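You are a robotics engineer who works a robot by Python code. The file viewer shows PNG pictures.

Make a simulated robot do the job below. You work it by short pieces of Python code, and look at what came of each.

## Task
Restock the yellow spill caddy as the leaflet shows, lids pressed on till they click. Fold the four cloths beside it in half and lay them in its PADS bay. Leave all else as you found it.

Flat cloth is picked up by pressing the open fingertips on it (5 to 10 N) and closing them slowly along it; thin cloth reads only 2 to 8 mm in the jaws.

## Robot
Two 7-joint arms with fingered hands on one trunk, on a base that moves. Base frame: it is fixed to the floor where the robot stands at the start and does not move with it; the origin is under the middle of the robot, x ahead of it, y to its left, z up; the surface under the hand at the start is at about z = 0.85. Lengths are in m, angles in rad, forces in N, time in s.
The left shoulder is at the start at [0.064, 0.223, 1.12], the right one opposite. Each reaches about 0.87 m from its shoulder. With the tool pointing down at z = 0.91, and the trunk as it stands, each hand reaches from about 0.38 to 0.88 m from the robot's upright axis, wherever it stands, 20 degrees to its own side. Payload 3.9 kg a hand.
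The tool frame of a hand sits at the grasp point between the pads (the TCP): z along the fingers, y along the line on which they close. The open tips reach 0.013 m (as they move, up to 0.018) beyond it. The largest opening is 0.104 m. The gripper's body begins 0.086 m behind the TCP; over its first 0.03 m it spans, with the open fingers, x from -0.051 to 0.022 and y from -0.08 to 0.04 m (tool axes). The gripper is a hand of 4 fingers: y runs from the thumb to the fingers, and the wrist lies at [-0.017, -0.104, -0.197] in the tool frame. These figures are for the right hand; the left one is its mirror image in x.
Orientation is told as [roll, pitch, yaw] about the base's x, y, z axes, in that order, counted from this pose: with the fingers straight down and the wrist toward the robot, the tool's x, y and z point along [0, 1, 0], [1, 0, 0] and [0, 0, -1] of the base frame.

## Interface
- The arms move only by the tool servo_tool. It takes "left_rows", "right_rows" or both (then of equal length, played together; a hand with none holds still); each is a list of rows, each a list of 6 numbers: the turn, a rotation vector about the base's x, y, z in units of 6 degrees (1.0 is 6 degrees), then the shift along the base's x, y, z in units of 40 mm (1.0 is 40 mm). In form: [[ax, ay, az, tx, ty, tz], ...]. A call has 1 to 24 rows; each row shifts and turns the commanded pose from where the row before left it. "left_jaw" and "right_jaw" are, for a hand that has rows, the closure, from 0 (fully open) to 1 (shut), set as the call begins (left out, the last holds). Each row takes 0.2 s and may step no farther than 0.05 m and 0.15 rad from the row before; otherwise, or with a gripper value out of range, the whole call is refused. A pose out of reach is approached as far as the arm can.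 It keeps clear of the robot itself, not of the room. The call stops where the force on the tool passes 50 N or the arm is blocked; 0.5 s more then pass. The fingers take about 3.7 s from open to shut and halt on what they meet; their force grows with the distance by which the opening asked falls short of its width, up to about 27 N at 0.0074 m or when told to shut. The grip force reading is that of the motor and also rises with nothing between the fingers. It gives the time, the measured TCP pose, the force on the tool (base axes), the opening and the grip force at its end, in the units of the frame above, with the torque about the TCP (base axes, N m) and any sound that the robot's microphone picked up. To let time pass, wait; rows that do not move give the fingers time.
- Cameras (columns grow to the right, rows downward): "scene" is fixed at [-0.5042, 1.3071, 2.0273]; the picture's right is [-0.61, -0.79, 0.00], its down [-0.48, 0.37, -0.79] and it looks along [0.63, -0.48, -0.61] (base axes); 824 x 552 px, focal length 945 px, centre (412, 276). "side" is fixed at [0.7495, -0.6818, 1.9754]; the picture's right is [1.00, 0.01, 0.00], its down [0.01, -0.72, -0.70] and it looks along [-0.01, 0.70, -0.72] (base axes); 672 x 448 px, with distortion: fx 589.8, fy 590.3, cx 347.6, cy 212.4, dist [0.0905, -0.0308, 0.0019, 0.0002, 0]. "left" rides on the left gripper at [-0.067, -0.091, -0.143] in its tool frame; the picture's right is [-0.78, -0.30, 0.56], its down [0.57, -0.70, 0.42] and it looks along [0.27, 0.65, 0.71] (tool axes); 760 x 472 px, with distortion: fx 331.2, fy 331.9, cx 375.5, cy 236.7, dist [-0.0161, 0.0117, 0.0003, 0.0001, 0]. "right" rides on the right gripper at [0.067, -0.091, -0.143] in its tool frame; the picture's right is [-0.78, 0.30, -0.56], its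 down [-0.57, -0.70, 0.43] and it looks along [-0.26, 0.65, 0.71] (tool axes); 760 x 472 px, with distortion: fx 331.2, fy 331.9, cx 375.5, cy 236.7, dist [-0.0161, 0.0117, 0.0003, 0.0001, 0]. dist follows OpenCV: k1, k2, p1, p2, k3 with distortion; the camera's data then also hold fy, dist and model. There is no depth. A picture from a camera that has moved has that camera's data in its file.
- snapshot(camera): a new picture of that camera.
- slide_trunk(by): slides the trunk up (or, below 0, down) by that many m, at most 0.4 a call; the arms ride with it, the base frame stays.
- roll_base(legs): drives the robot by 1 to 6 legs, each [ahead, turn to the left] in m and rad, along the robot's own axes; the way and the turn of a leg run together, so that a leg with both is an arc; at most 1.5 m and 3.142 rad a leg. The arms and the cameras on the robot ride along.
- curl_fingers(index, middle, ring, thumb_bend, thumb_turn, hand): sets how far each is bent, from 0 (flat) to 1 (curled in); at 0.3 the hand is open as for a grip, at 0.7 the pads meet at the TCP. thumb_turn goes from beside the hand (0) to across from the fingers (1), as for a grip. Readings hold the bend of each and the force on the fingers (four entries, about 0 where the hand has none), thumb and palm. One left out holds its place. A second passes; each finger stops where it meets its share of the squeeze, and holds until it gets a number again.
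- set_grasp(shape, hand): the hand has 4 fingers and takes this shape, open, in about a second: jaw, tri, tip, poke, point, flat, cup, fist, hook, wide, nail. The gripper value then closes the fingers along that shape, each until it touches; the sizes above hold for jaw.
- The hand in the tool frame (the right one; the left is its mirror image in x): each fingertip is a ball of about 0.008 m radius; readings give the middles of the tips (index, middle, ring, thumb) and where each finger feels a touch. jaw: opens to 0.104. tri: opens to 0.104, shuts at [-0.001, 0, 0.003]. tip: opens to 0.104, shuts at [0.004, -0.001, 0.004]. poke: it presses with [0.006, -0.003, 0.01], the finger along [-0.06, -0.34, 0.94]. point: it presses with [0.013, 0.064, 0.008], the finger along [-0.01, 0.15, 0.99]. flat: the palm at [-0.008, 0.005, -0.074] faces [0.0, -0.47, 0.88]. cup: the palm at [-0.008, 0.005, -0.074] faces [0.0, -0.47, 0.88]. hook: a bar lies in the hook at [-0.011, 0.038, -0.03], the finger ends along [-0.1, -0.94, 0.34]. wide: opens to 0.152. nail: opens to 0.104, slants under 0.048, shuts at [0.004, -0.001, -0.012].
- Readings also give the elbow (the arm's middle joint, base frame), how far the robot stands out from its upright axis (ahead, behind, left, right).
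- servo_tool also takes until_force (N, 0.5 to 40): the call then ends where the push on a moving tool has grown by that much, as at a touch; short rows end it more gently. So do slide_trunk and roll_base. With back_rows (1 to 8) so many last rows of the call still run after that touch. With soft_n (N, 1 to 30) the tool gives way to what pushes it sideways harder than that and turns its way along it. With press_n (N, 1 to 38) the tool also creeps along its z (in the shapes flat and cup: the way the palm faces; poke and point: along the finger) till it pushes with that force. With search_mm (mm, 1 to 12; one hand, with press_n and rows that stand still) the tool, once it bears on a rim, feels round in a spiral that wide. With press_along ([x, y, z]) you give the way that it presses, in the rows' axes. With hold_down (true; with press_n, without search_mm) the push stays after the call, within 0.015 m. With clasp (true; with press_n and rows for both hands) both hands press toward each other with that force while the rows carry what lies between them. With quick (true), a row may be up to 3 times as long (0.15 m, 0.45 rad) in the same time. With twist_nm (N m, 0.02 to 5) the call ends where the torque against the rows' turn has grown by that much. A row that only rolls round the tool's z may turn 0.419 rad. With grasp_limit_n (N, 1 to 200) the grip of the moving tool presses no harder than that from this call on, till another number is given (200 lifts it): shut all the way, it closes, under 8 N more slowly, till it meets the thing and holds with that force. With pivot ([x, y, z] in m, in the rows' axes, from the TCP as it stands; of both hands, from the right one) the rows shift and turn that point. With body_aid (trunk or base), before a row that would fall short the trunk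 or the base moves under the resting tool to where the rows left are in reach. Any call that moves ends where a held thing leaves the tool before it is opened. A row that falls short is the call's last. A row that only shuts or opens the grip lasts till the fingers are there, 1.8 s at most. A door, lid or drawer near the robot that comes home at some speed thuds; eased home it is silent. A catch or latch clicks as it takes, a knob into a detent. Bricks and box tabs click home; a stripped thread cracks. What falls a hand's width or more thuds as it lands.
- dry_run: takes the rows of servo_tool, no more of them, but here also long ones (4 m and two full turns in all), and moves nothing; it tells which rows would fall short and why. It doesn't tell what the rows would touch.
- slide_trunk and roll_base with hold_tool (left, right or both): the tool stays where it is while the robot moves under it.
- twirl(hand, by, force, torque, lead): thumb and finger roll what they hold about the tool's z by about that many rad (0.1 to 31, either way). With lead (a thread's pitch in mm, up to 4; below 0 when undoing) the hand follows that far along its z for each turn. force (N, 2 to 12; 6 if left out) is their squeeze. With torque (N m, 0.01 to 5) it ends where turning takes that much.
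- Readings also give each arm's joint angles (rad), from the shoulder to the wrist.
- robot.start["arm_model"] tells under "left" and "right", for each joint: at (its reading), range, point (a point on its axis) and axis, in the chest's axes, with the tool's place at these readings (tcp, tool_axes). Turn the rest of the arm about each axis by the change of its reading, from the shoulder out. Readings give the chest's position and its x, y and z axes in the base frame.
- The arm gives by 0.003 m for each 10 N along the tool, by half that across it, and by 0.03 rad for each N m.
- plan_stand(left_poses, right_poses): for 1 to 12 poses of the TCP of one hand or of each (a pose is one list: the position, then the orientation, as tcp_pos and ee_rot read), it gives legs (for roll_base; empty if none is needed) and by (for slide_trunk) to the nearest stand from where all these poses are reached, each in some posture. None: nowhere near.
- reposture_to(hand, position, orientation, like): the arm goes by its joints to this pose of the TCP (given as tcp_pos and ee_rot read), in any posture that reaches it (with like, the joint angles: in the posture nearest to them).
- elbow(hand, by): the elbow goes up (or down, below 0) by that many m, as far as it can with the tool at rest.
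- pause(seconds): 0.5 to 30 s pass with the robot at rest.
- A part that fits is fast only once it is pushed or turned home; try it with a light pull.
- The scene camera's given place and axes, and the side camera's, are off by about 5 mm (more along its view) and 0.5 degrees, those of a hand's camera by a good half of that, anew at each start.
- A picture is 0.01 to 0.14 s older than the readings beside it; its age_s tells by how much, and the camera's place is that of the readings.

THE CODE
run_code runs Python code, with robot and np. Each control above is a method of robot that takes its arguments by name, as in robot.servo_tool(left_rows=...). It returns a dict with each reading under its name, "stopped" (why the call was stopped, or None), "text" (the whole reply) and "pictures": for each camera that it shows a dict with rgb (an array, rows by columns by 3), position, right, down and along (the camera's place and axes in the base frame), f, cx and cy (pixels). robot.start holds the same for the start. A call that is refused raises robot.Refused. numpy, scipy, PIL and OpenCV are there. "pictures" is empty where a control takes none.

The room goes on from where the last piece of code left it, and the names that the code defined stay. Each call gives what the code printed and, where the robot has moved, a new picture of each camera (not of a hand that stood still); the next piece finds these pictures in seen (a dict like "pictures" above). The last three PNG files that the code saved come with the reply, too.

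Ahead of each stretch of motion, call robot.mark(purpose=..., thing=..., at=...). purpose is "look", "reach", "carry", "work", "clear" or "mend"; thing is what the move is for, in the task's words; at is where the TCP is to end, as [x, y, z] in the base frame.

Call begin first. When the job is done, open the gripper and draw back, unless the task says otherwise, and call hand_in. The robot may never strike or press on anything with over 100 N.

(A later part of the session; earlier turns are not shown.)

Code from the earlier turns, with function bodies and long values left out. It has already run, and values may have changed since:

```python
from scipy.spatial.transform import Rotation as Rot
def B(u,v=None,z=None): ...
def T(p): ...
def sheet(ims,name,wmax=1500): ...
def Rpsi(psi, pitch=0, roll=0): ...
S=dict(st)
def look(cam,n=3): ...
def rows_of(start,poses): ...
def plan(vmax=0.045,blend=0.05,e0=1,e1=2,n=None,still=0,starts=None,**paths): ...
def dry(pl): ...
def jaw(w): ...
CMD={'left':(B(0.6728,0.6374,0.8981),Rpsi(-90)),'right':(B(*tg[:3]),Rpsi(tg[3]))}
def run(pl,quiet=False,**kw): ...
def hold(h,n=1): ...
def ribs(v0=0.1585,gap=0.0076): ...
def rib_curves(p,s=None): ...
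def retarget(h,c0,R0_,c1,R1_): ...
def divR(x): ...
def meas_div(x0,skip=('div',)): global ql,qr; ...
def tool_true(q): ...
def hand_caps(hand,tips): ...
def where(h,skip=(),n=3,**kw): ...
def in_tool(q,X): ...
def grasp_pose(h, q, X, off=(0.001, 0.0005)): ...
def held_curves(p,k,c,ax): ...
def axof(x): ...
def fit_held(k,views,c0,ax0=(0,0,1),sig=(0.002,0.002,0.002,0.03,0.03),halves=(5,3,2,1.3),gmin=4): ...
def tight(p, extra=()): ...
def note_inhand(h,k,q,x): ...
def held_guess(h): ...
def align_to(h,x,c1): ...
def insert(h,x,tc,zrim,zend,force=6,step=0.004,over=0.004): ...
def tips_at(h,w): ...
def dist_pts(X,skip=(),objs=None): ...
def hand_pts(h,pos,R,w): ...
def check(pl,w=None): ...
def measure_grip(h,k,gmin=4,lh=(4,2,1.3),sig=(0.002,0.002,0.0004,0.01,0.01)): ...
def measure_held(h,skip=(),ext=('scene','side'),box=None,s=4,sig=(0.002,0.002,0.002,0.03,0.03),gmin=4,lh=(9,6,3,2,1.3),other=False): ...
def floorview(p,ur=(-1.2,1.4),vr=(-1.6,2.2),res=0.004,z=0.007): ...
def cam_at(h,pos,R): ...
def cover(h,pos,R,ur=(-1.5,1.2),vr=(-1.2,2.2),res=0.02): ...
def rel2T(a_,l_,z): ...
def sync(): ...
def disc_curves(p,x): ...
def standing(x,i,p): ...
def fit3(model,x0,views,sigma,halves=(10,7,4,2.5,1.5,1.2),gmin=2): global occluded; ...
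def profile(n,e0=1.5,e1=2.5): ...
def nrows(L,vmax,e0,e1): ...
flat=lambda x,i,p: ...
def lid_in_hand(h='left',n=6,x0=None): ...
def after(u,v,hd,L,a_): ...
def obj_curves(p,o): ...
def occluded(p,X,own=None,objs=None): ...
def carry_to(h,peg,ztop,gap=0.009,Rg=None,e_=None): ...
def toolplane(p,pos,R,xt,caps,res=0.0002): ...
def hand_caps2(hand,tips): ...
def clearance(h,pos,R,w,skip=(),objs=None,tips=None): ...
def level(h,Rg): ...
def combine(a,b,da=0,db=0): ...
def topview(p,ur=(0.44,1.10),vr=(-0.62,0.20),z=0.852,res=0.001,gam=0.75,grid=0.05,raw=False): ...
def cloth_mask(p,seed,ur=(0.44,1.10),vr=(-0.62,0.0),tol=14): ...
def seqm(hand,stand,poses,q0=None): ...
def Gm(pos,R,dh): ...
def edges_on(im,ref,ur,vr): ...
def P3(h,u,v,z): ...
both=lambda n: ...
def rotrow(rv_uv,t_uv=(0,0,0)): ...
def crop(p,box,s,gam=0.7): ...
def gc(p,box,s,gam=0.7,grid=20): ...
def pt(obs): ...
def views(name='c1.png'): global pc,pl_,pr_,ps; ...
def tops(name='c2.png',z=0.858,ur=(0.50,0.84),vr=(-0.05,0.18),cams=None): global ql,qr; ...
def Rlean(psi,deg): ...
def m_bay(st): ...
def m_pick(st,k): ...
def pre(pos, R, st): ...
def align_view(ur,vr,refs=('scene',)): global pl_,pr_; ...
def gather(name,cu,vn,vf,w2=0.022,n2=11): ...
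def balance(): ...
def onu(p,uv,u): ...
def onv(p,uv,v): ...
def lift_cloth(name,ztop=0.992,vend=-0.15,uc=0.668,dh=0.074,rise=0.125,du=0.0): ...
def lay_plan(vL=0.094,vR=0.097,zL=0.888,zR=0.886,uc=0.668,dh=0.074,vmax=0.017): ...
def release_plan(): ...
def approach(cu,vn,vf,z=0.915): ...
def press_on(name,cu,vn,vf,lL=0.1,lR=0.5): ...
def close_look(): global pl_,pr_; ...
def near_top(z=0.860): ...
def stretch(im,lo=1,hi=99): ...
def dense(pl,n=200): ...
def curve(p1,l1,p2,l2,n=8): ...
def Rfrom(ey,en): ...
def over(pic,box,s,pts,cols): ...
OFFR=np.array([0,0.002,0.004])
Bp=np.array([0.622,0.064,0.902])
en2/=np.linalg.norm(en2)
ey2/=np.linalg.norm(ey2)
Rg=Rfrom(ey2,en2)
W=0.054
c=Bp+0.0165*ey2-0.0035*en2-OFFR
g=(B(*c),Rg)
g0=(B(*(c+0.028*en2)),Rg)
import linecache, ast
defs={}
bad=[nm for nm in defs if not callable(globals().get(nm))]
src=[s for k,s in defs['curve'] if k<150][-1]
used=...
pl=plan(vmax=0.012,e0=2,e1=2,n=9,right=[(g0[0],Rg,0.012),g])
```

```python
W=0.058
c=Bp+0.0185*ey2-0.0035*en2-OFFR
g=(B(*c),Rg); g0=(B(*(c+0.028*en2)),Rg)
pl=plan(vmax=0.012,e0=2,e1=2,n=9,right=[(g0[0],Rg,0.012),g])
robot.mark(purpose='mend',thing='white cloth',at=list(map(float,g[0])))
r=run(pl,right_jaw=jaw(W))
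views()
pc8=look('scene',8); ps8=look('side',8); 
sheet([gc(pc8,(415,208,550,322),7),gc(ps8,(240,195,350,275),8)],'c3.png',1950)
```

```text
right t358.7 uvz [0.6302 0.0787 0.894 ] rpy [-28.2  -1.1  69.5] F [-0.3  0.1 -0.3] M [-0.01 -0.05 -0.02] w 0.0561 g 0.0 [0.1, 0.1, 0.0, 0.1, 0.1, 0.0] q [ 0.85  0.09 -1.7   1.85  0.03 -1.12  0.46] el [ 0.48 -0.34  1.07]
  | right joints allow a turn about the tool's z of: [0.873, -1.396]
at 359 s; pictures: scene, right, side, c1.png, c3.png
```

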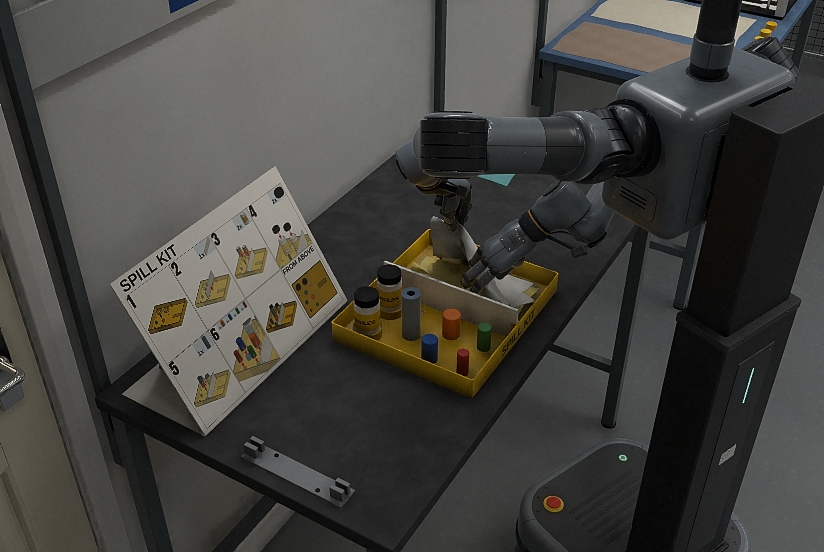

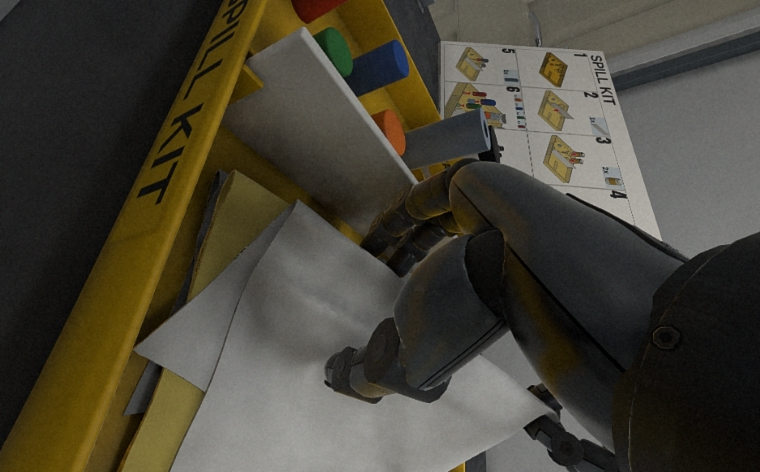

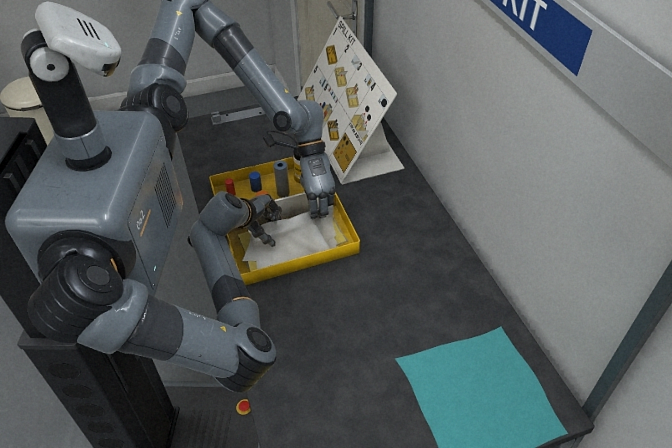

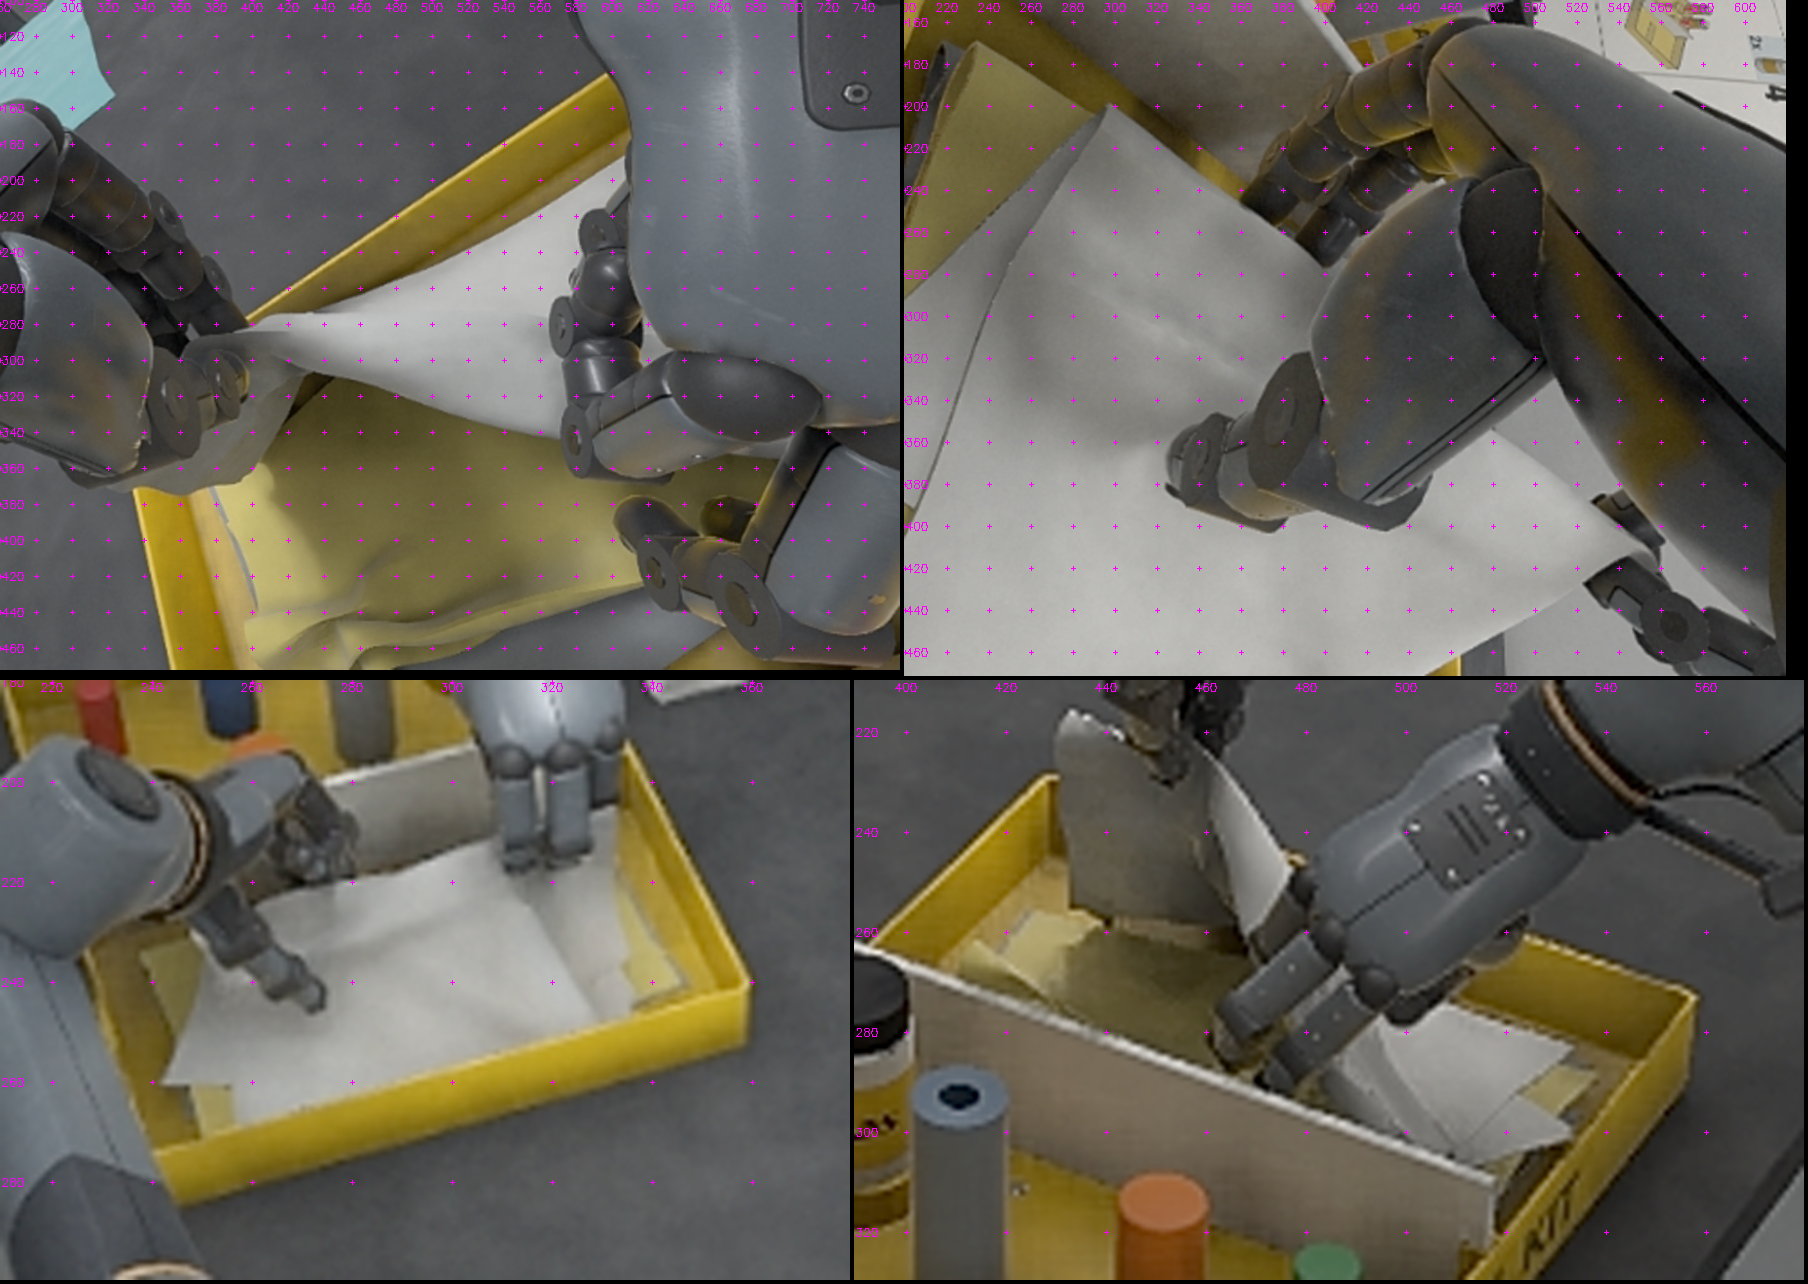

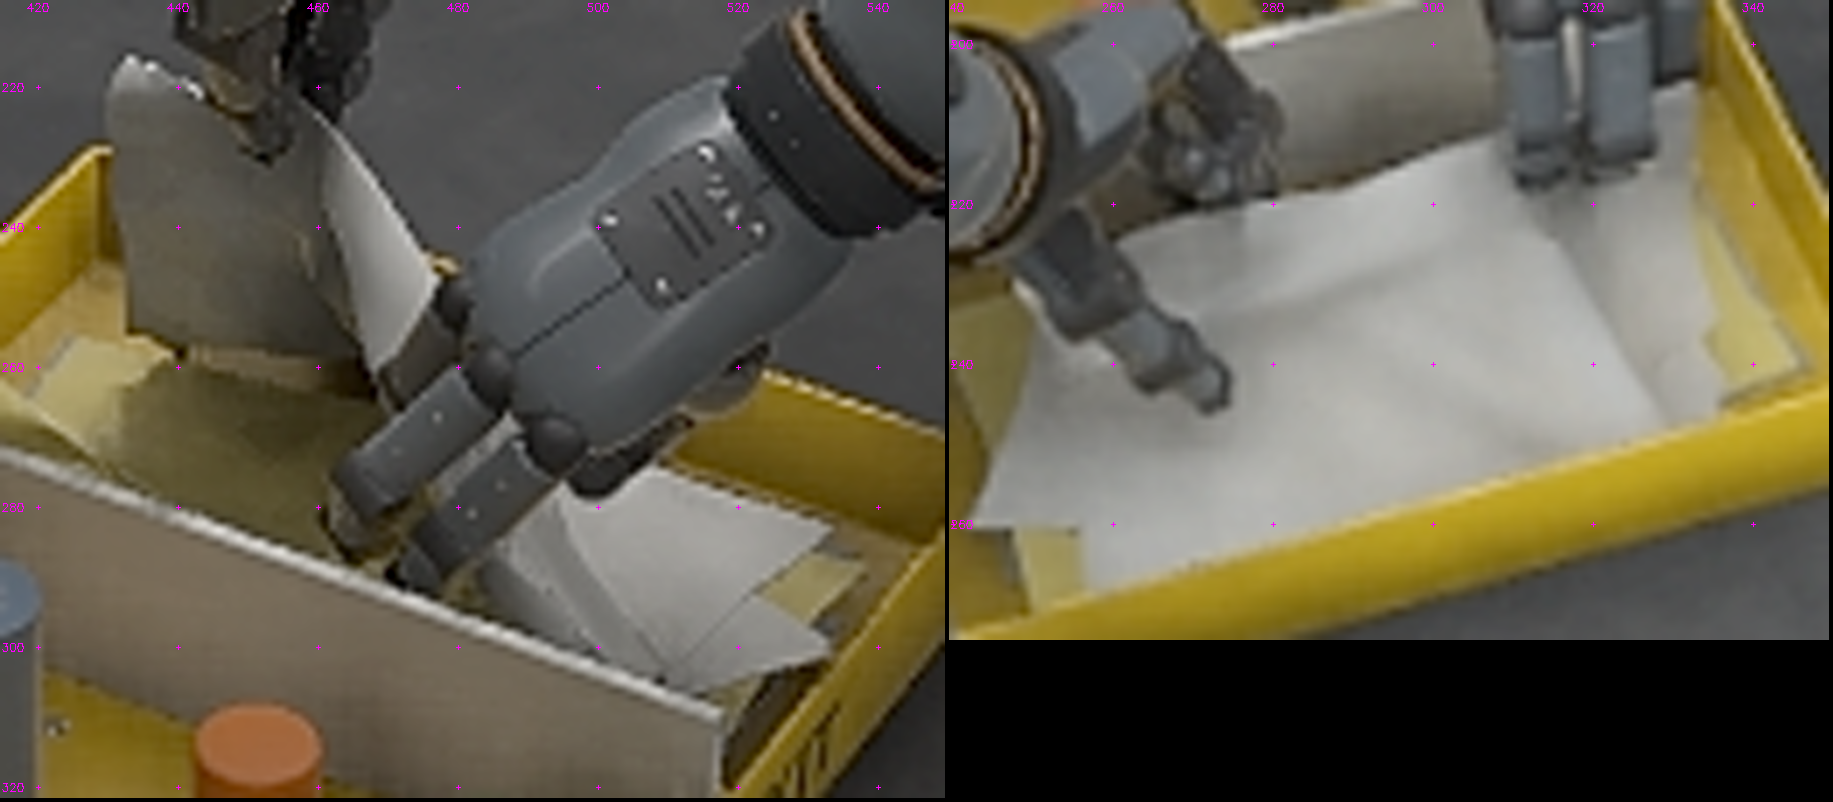

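```python
r=run({'right_rows':[rotrow((0,0,0),tuple(-0.0021*ey2))]*6},right_jaw=jaw(0.024),grasp_limit_n=10)
views()
pc8=look('scene',8); ps8=look('side',8); 
sheet([gc(pc8,(415,208,550,322),7),gc(ps8,(240,195,350,275),8)],'c3.png',1950)
```

```text
right t360.3 uvz [0.6255 0.0674 0.8948] rpy [-28.2  -1.2  69.6] F [-0.2  0.1 -0.2] M [-0.01 -0.03 -0.03] w 0.0189 g 3.0 [0.0, 0.0, 0.0, 0.0, 0.0, 0.1] q [ 0.84  0.14 -1.71  1.9   0.02 -1.12  0.46] el [ 0.47 -0.35  1.07]
  | right joints allow a turn about the tool's z of: [1.047, -1.571]
at 360 s; pictures: scene, right, side, c1.png, c3.png
```

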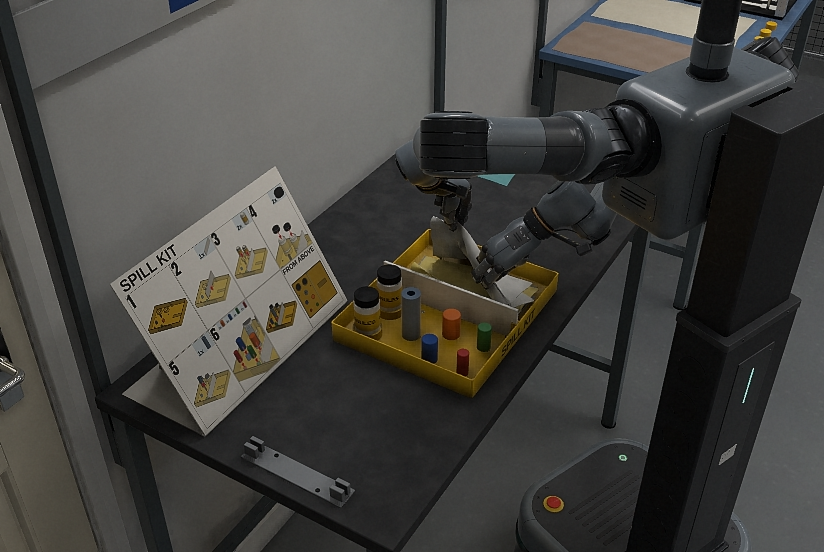

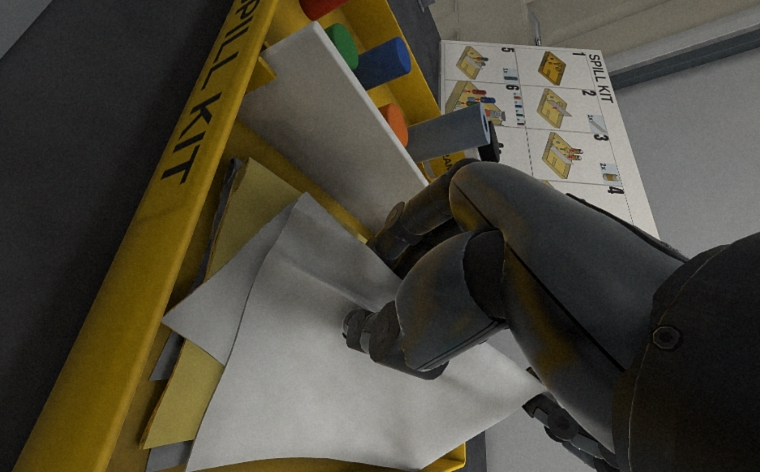

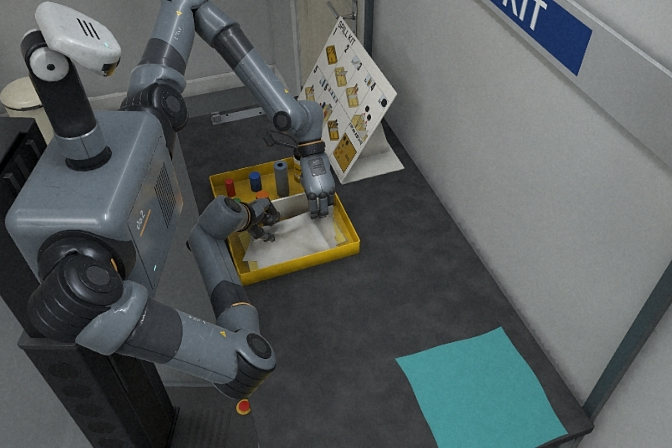

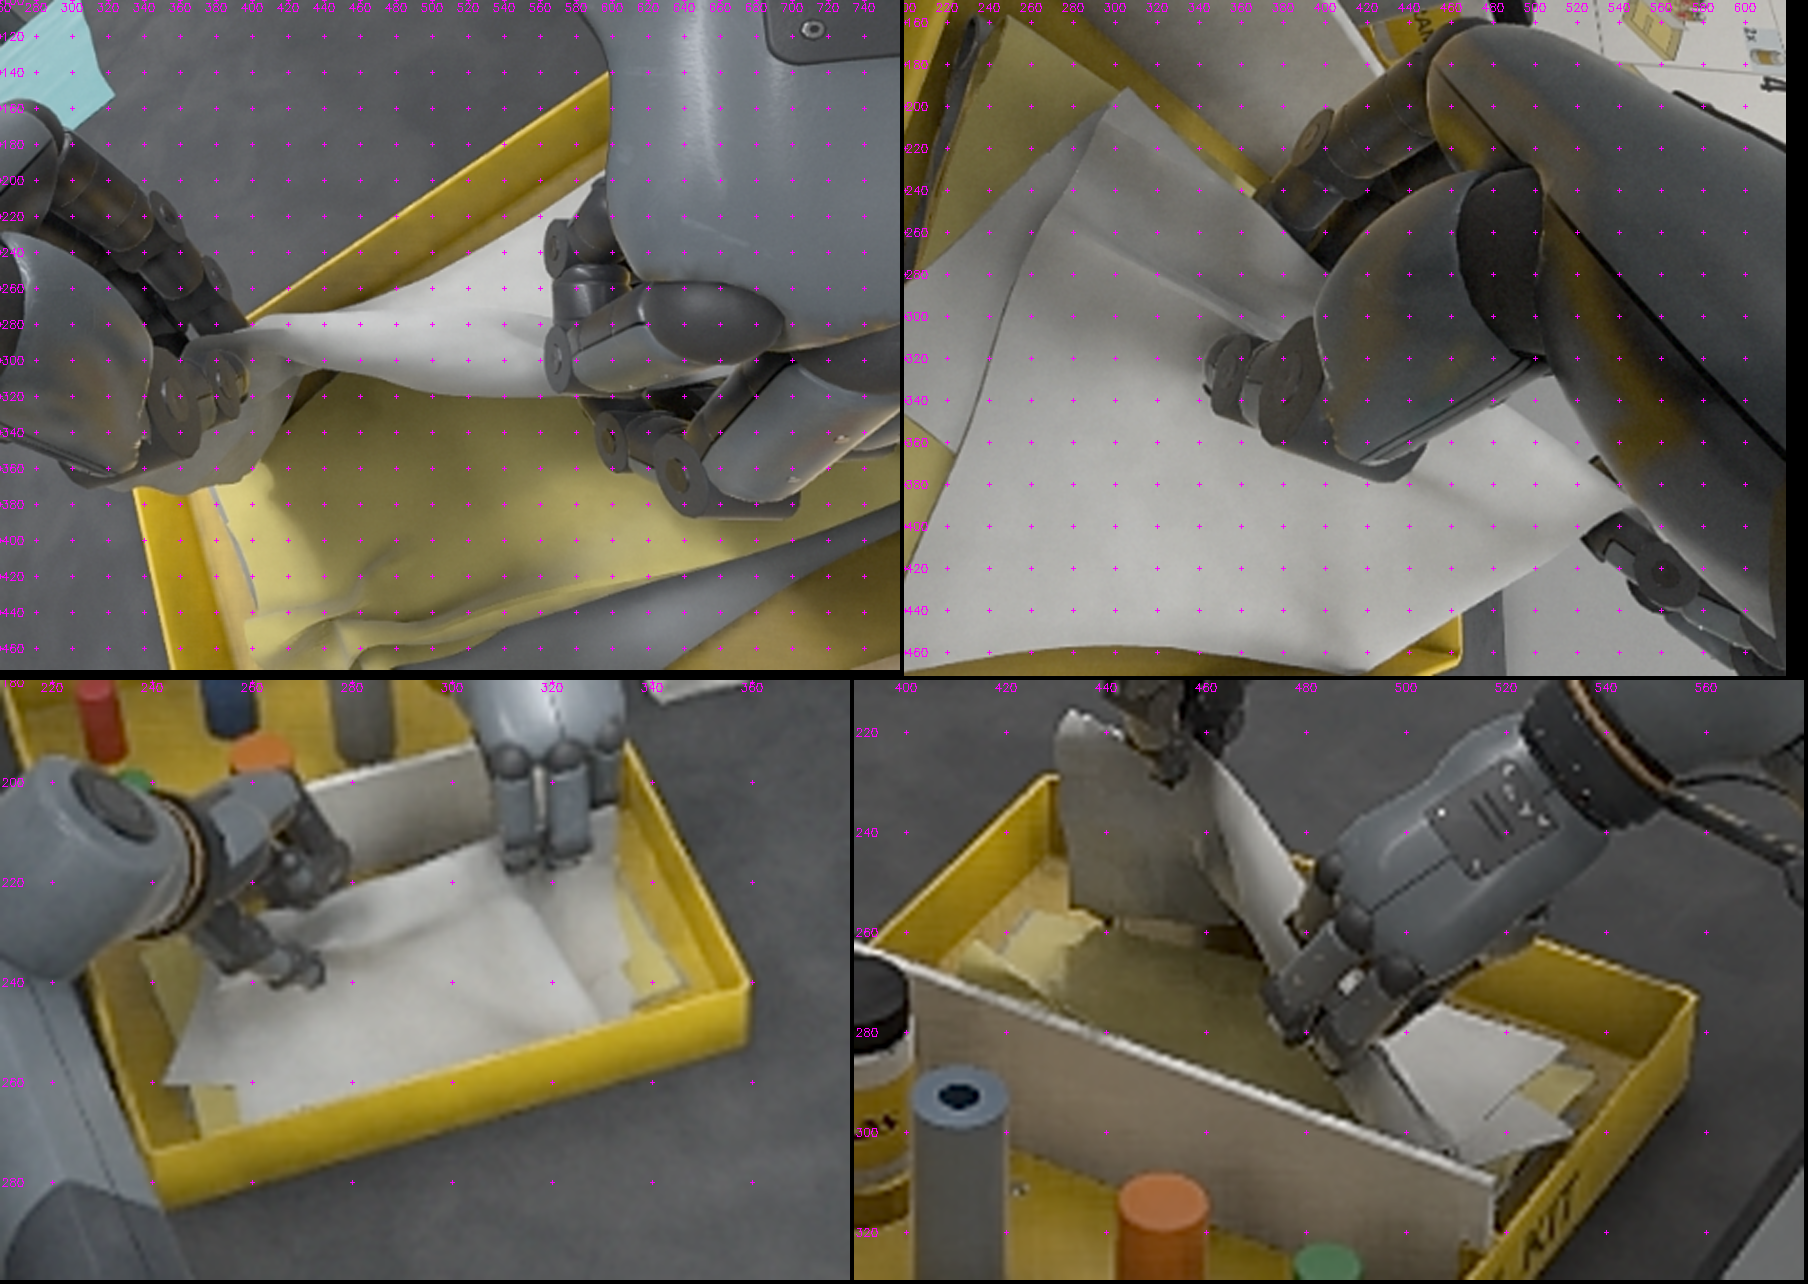

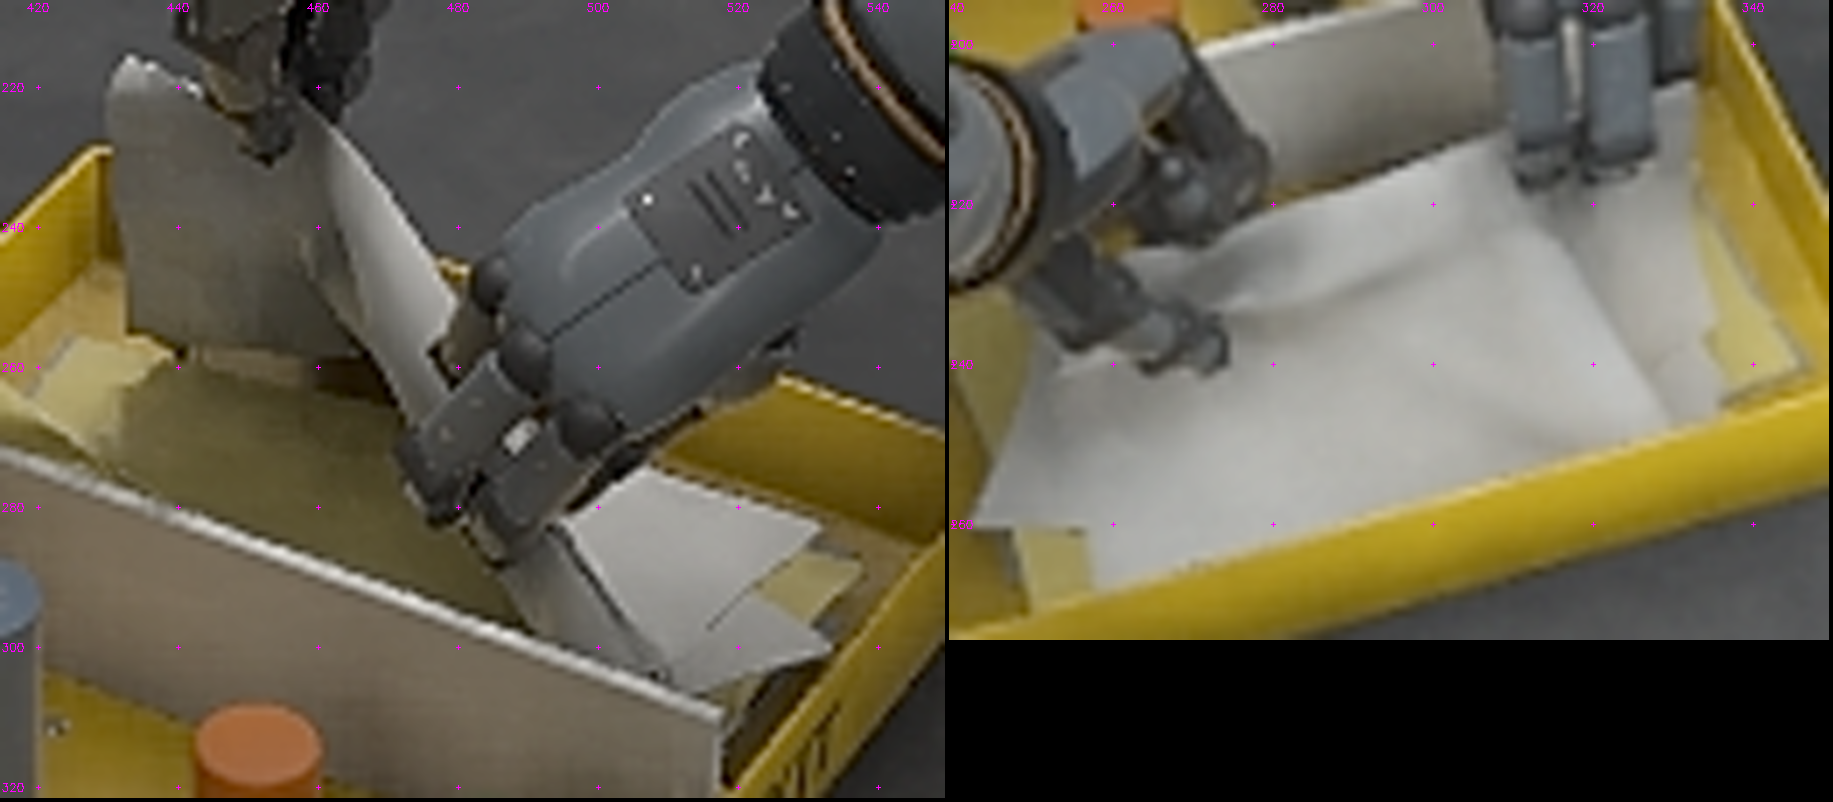

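```python
r=run({'right_rows':[rotrow((0,0,0),tuple(-0.0012*ey2))]*3+hold('right',3)['right_rows']},right_jaw=1.0,grasp_limit_n=10)
print(S['right_fingertips'])
views()
pc8=look('scene',8); ps8=look('side',8); 
sheet([gc(pc8,(415,208,550,322),7),gc(ps8,(240,195,350,275),8)],'c3.png',1950)
```

```text
right t362.2 uvz [0.625  0.0635 0.8945] rpy [-28.2  -1.2  69.6] F [-0.2  0.2 -0.2] M [-0.02 -0.05 -0.03] w 0.0078 g 10.1 [0.0, 0.0, 0.1, 0.1, 0.0, 0.0] q [ 0.84  0.15 -1.71  1.91  0.01 -1.12  0.46] el [ 0.47 -0.36  1.07]
  | right joints allow a turn about the tool's z of: [1.047, -1.571]
[[0.0079, 0.0101, 0.003], [-0.0108, 0.0085, 0.0022], [-0.0312, -0.0047, -0.0637], [0.0008, -0.0067, 0.0009]]
at 362 s; pictures: scene, right, side, c1.png, c3.png
```

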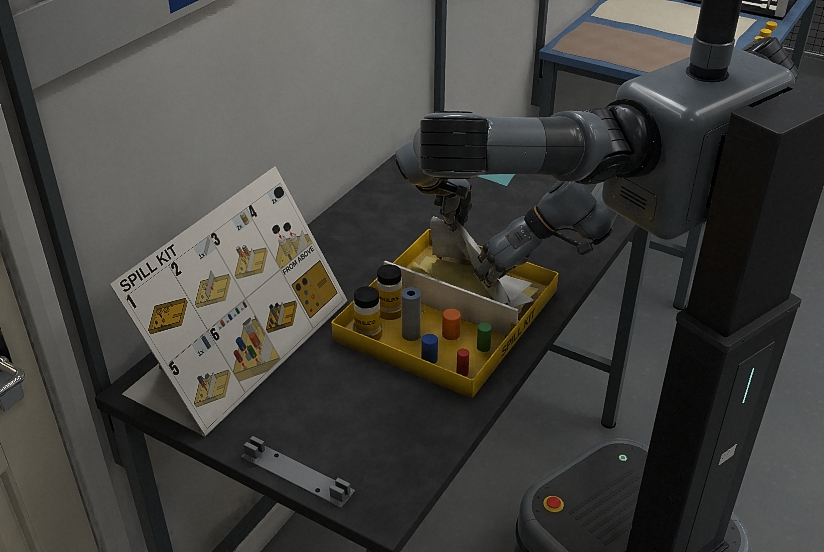

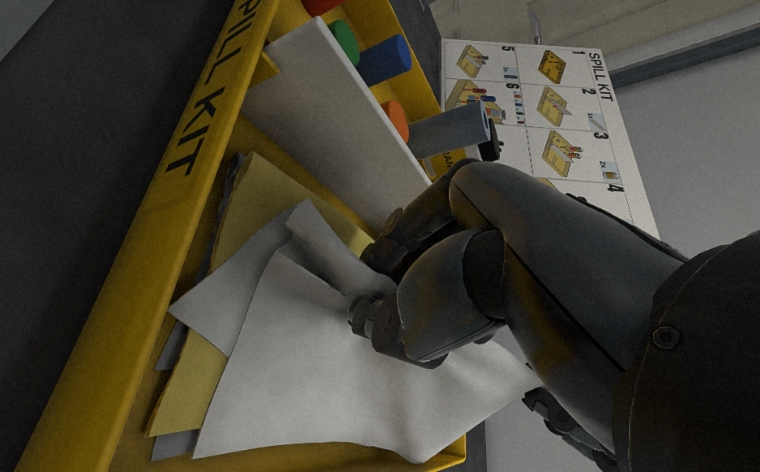

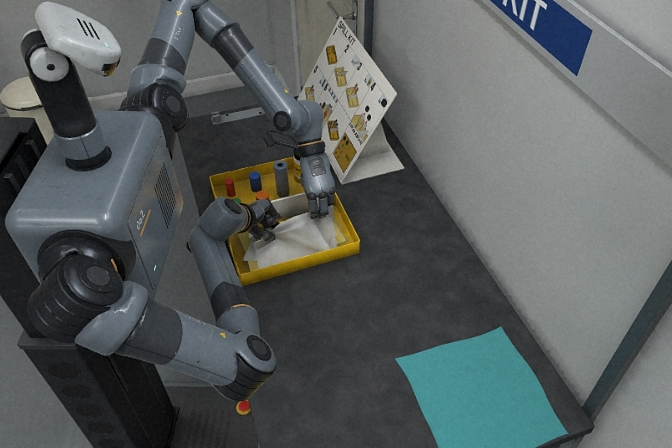

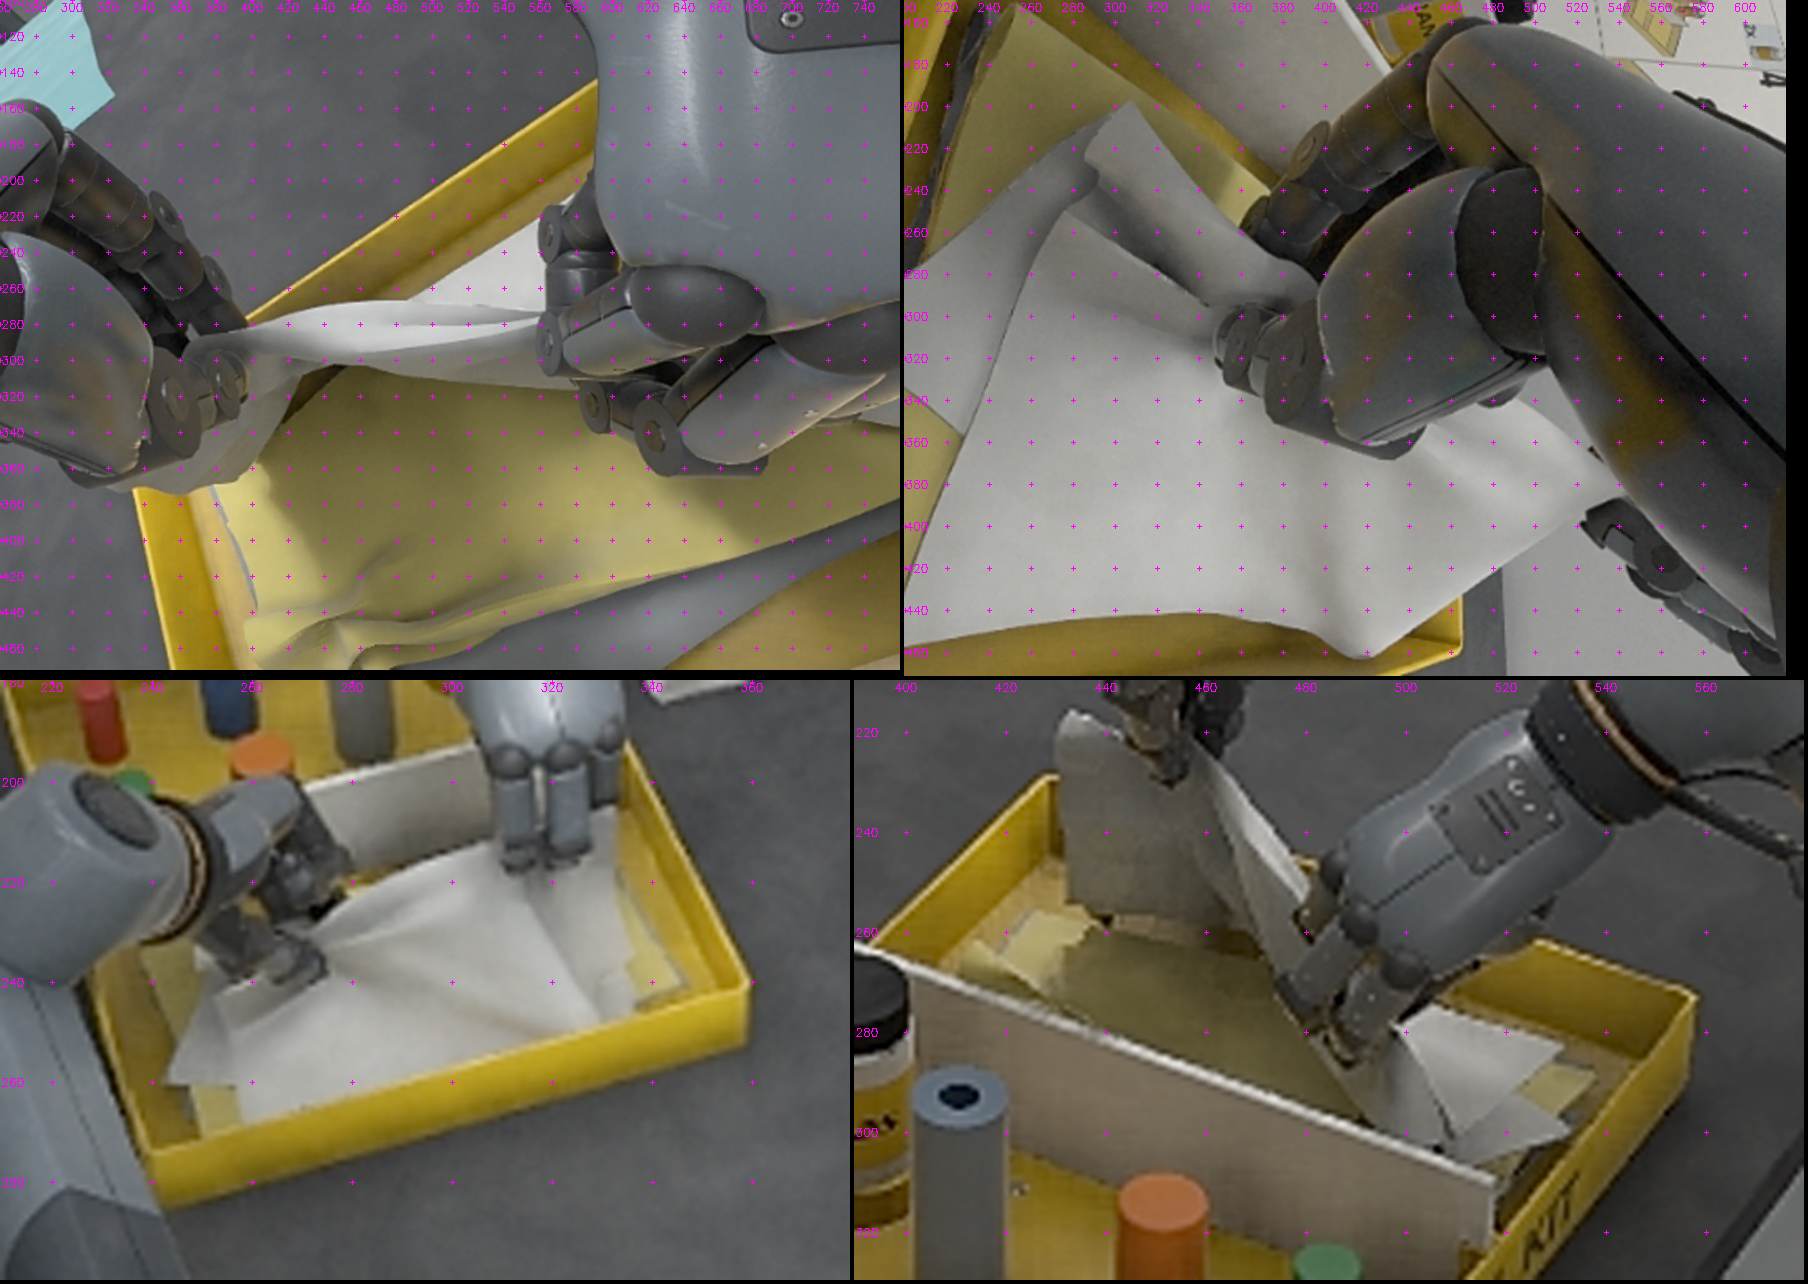

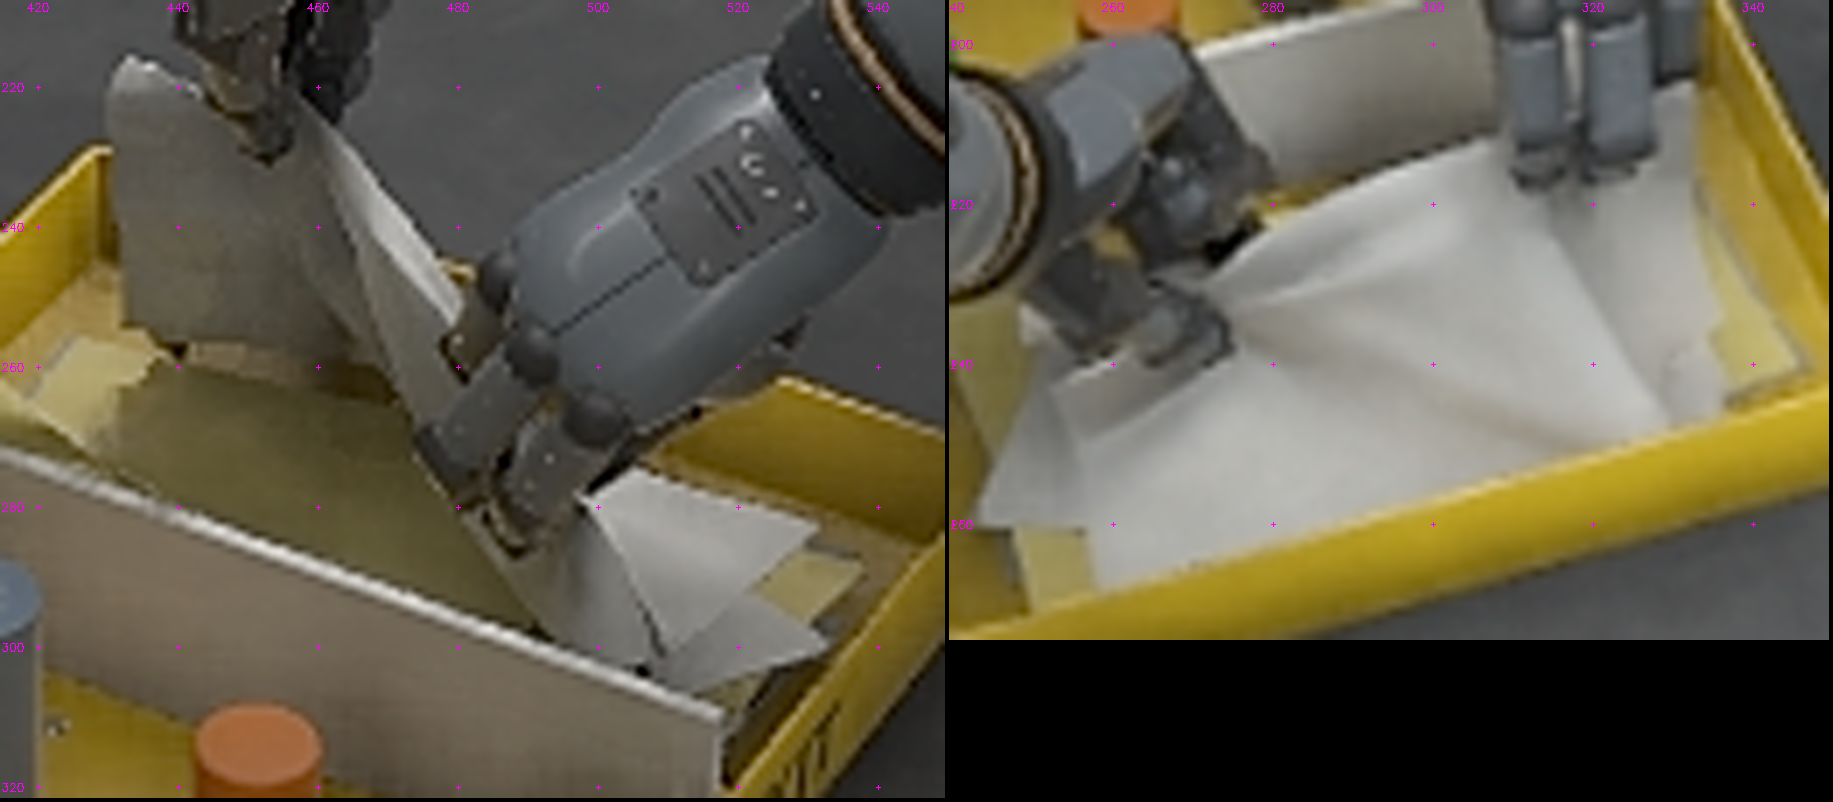

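```python
pR,RR=CMD['right']; pL,RL=CMD['left']
Rmid=Rot.from_rotvec(0.75*Rot.from_matrix(Rpsi(90)@RR.T).as_rotvec()).as_matrix()@RR
wr=[(B(0.616,0.040,0.945),Rot.from_rotvec(0.5*Rot.from_matrix(Rpsi(90)@RR.T).as_rotvec()).as_matrix()@RR,0.03),(B(0.615,0.010,1.000),Rpsi(90),0.04),(B(0.615,-0.070,0.998),Rpsi(90),0.04),(B(0.615,-0.140,0.982),Rpsi(90))]
wl=[(B(0.738,0.032,0.992),RL,0.03),(B(0.744,0.012,1.020),RL,0.04),(B(0.745,-0.066,1.018),RL,0.04),(B(0.745,-0.135,1.002),Rpsi(-90))]
# rows that keep the two hands in step
def path(start,wps,ns):
    P=[start]+[(w_[0],w_[1]) for w_ in wps]; out=[]
    from scipy.interpolate import PchipInterpolator as PI
    tt=np.r_[0,np.cumsum(ns)]; X=np.array([np.r_[p_[0],Rot.from_matrix(p_[1]@start[1].T).as_rotvec()] for p_ in P])
    f=PI(np.r_[-1,tt,tt[-1]+1],np.r_[X[:1],X,X[-1:]],axis=0)
    return [(f(i)[:3],Rot.from_rotvec(f(i)[3:]).as_matrix()@start[1]) for i in range(1,int(tt[-1])+1)]
ns=(5,4,4,5)
PR=path(CMD['right'],wr,ns); PL=path(CMD['left'],wl,ns)
print([round(float(np.linalg.norm(a_[0]-b_[0])),3) for a_,b_ in zip(PR,PL)])
pl={'left_rows':rows_of(CMD['left'],PL),'right_rows':rows_of(CMD['right'],PR)}
check(pl); r=dry(pl)
```

```text
[0.132, 0.131, 0.13, 0.13, 0.131, 0.131, 0.13, 0.13, 0.131, 0.132, 0.132, 0.132, 0.132, 0.132, 0.132, 0.132, 0.132, 0.132]
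   left 84 85 87 90 93 99 106 113 115 114 114 114 117 121 126 132 137 139
   right 41 45 52 55 58 67 80 92 96 95 93 94 98 104 110 116 121 123
   hh 70 70 71 71 70 67 63 58 56 57 57 57 57 57 57 57 57 57
DRY {'left_rows': 18, 'right_rows': 18} every row is in reach
left fingertips at the last pose, as now bent (base frame): [[0.74, 0.125, 0.999], [0.757, 0.135, 1.0], [0.771, 0.152, 1.066], [0.742, 0.141, 1.002]]
right fingertips at the last pose, as now bent (base frame): [[0.614, 0.093, 0.979], [0.632, 0.098, 0.98], [0.655, 0.092, 1.046], [0.626, 0.08, 0.981]]
at 362 s; pictures: scene, side
```

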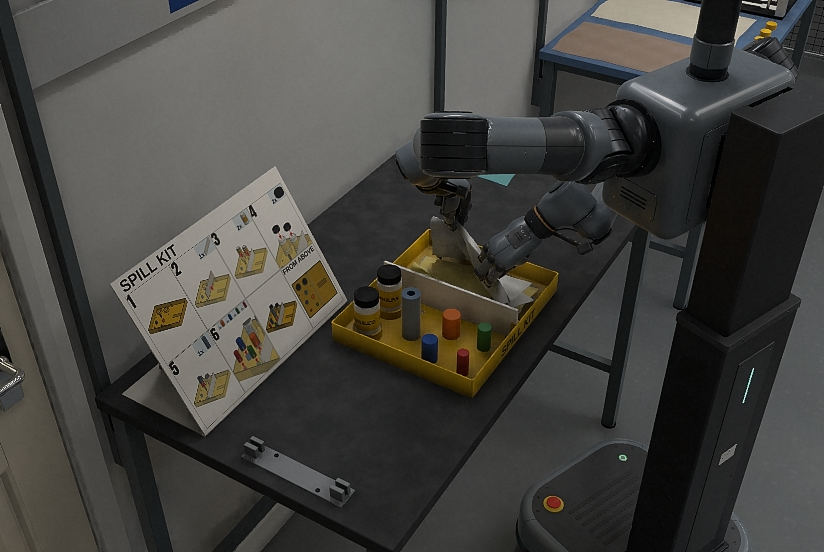

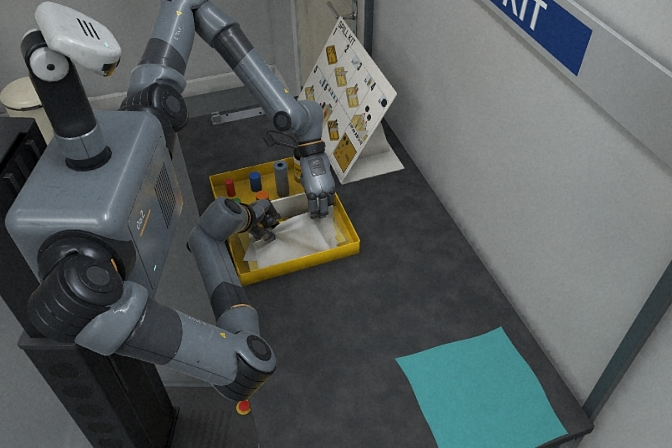

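```python
wr=[(w_[0]+B(0.002,0,0),)+tuple(w_[1:]) for w_ in wr]
PR=path(CMD['right'],wr,ns)
pl={'left_rows':rows_of(CMD['left'],PL),'right_rows':rows_of(CMD['right'],PR)}
robot.mark(purpose='mend',thing='white cloth',at=list(map(float,(PR[-1][0]+PL[-1][0])/2)))
r=run(pl)
views()
pc8=look('scene',8); ps8=look('side',8)
sheet([gc(ps8,(255,240,385,345),7),gc(pc8,(450,160,600,250),6.5)],'c2.png',1900)
```

```text
left t366.4 uvz [ 0.7452 -0.1348  1.0027] rpy [  0.1  -0.1 -90.3] F [-0.4 -0.3  0.4] M [ 0.06 -0.07  0.01] w 0.0066 g 10.3 [0.0, 0.0, 0.0, 0.1, 0.0, 0.0] q [ 0.83  1.32 -1.02  2.31  1.38 -0.81 -0.05] el [0.66 0.3  1.25]
right t366.4 uvz [ 0.6172 -0.1394  0.9818] rpy [ 0.2 -0.6 90.1] F [-0.1  0.1 -0.3] M [-0.01  0.    0.  ] w 0.0072 g 10.1 [0.1, 0.0, 0.0, 0.1, 0.0, 0.0] q [ 0.98  0.87 -1.18  2.28  1.5  -1.02 -0.47] el [ 0.42 -0.53  1.19]
  | left joints allow a turn about the tool's z of: [2.793, -1.222]
  | right joints allow a turn about the tool's z of: [1.92, -1.396]
at 367 s; pictures: scene, right, left, side, c1.png, c2.png
```

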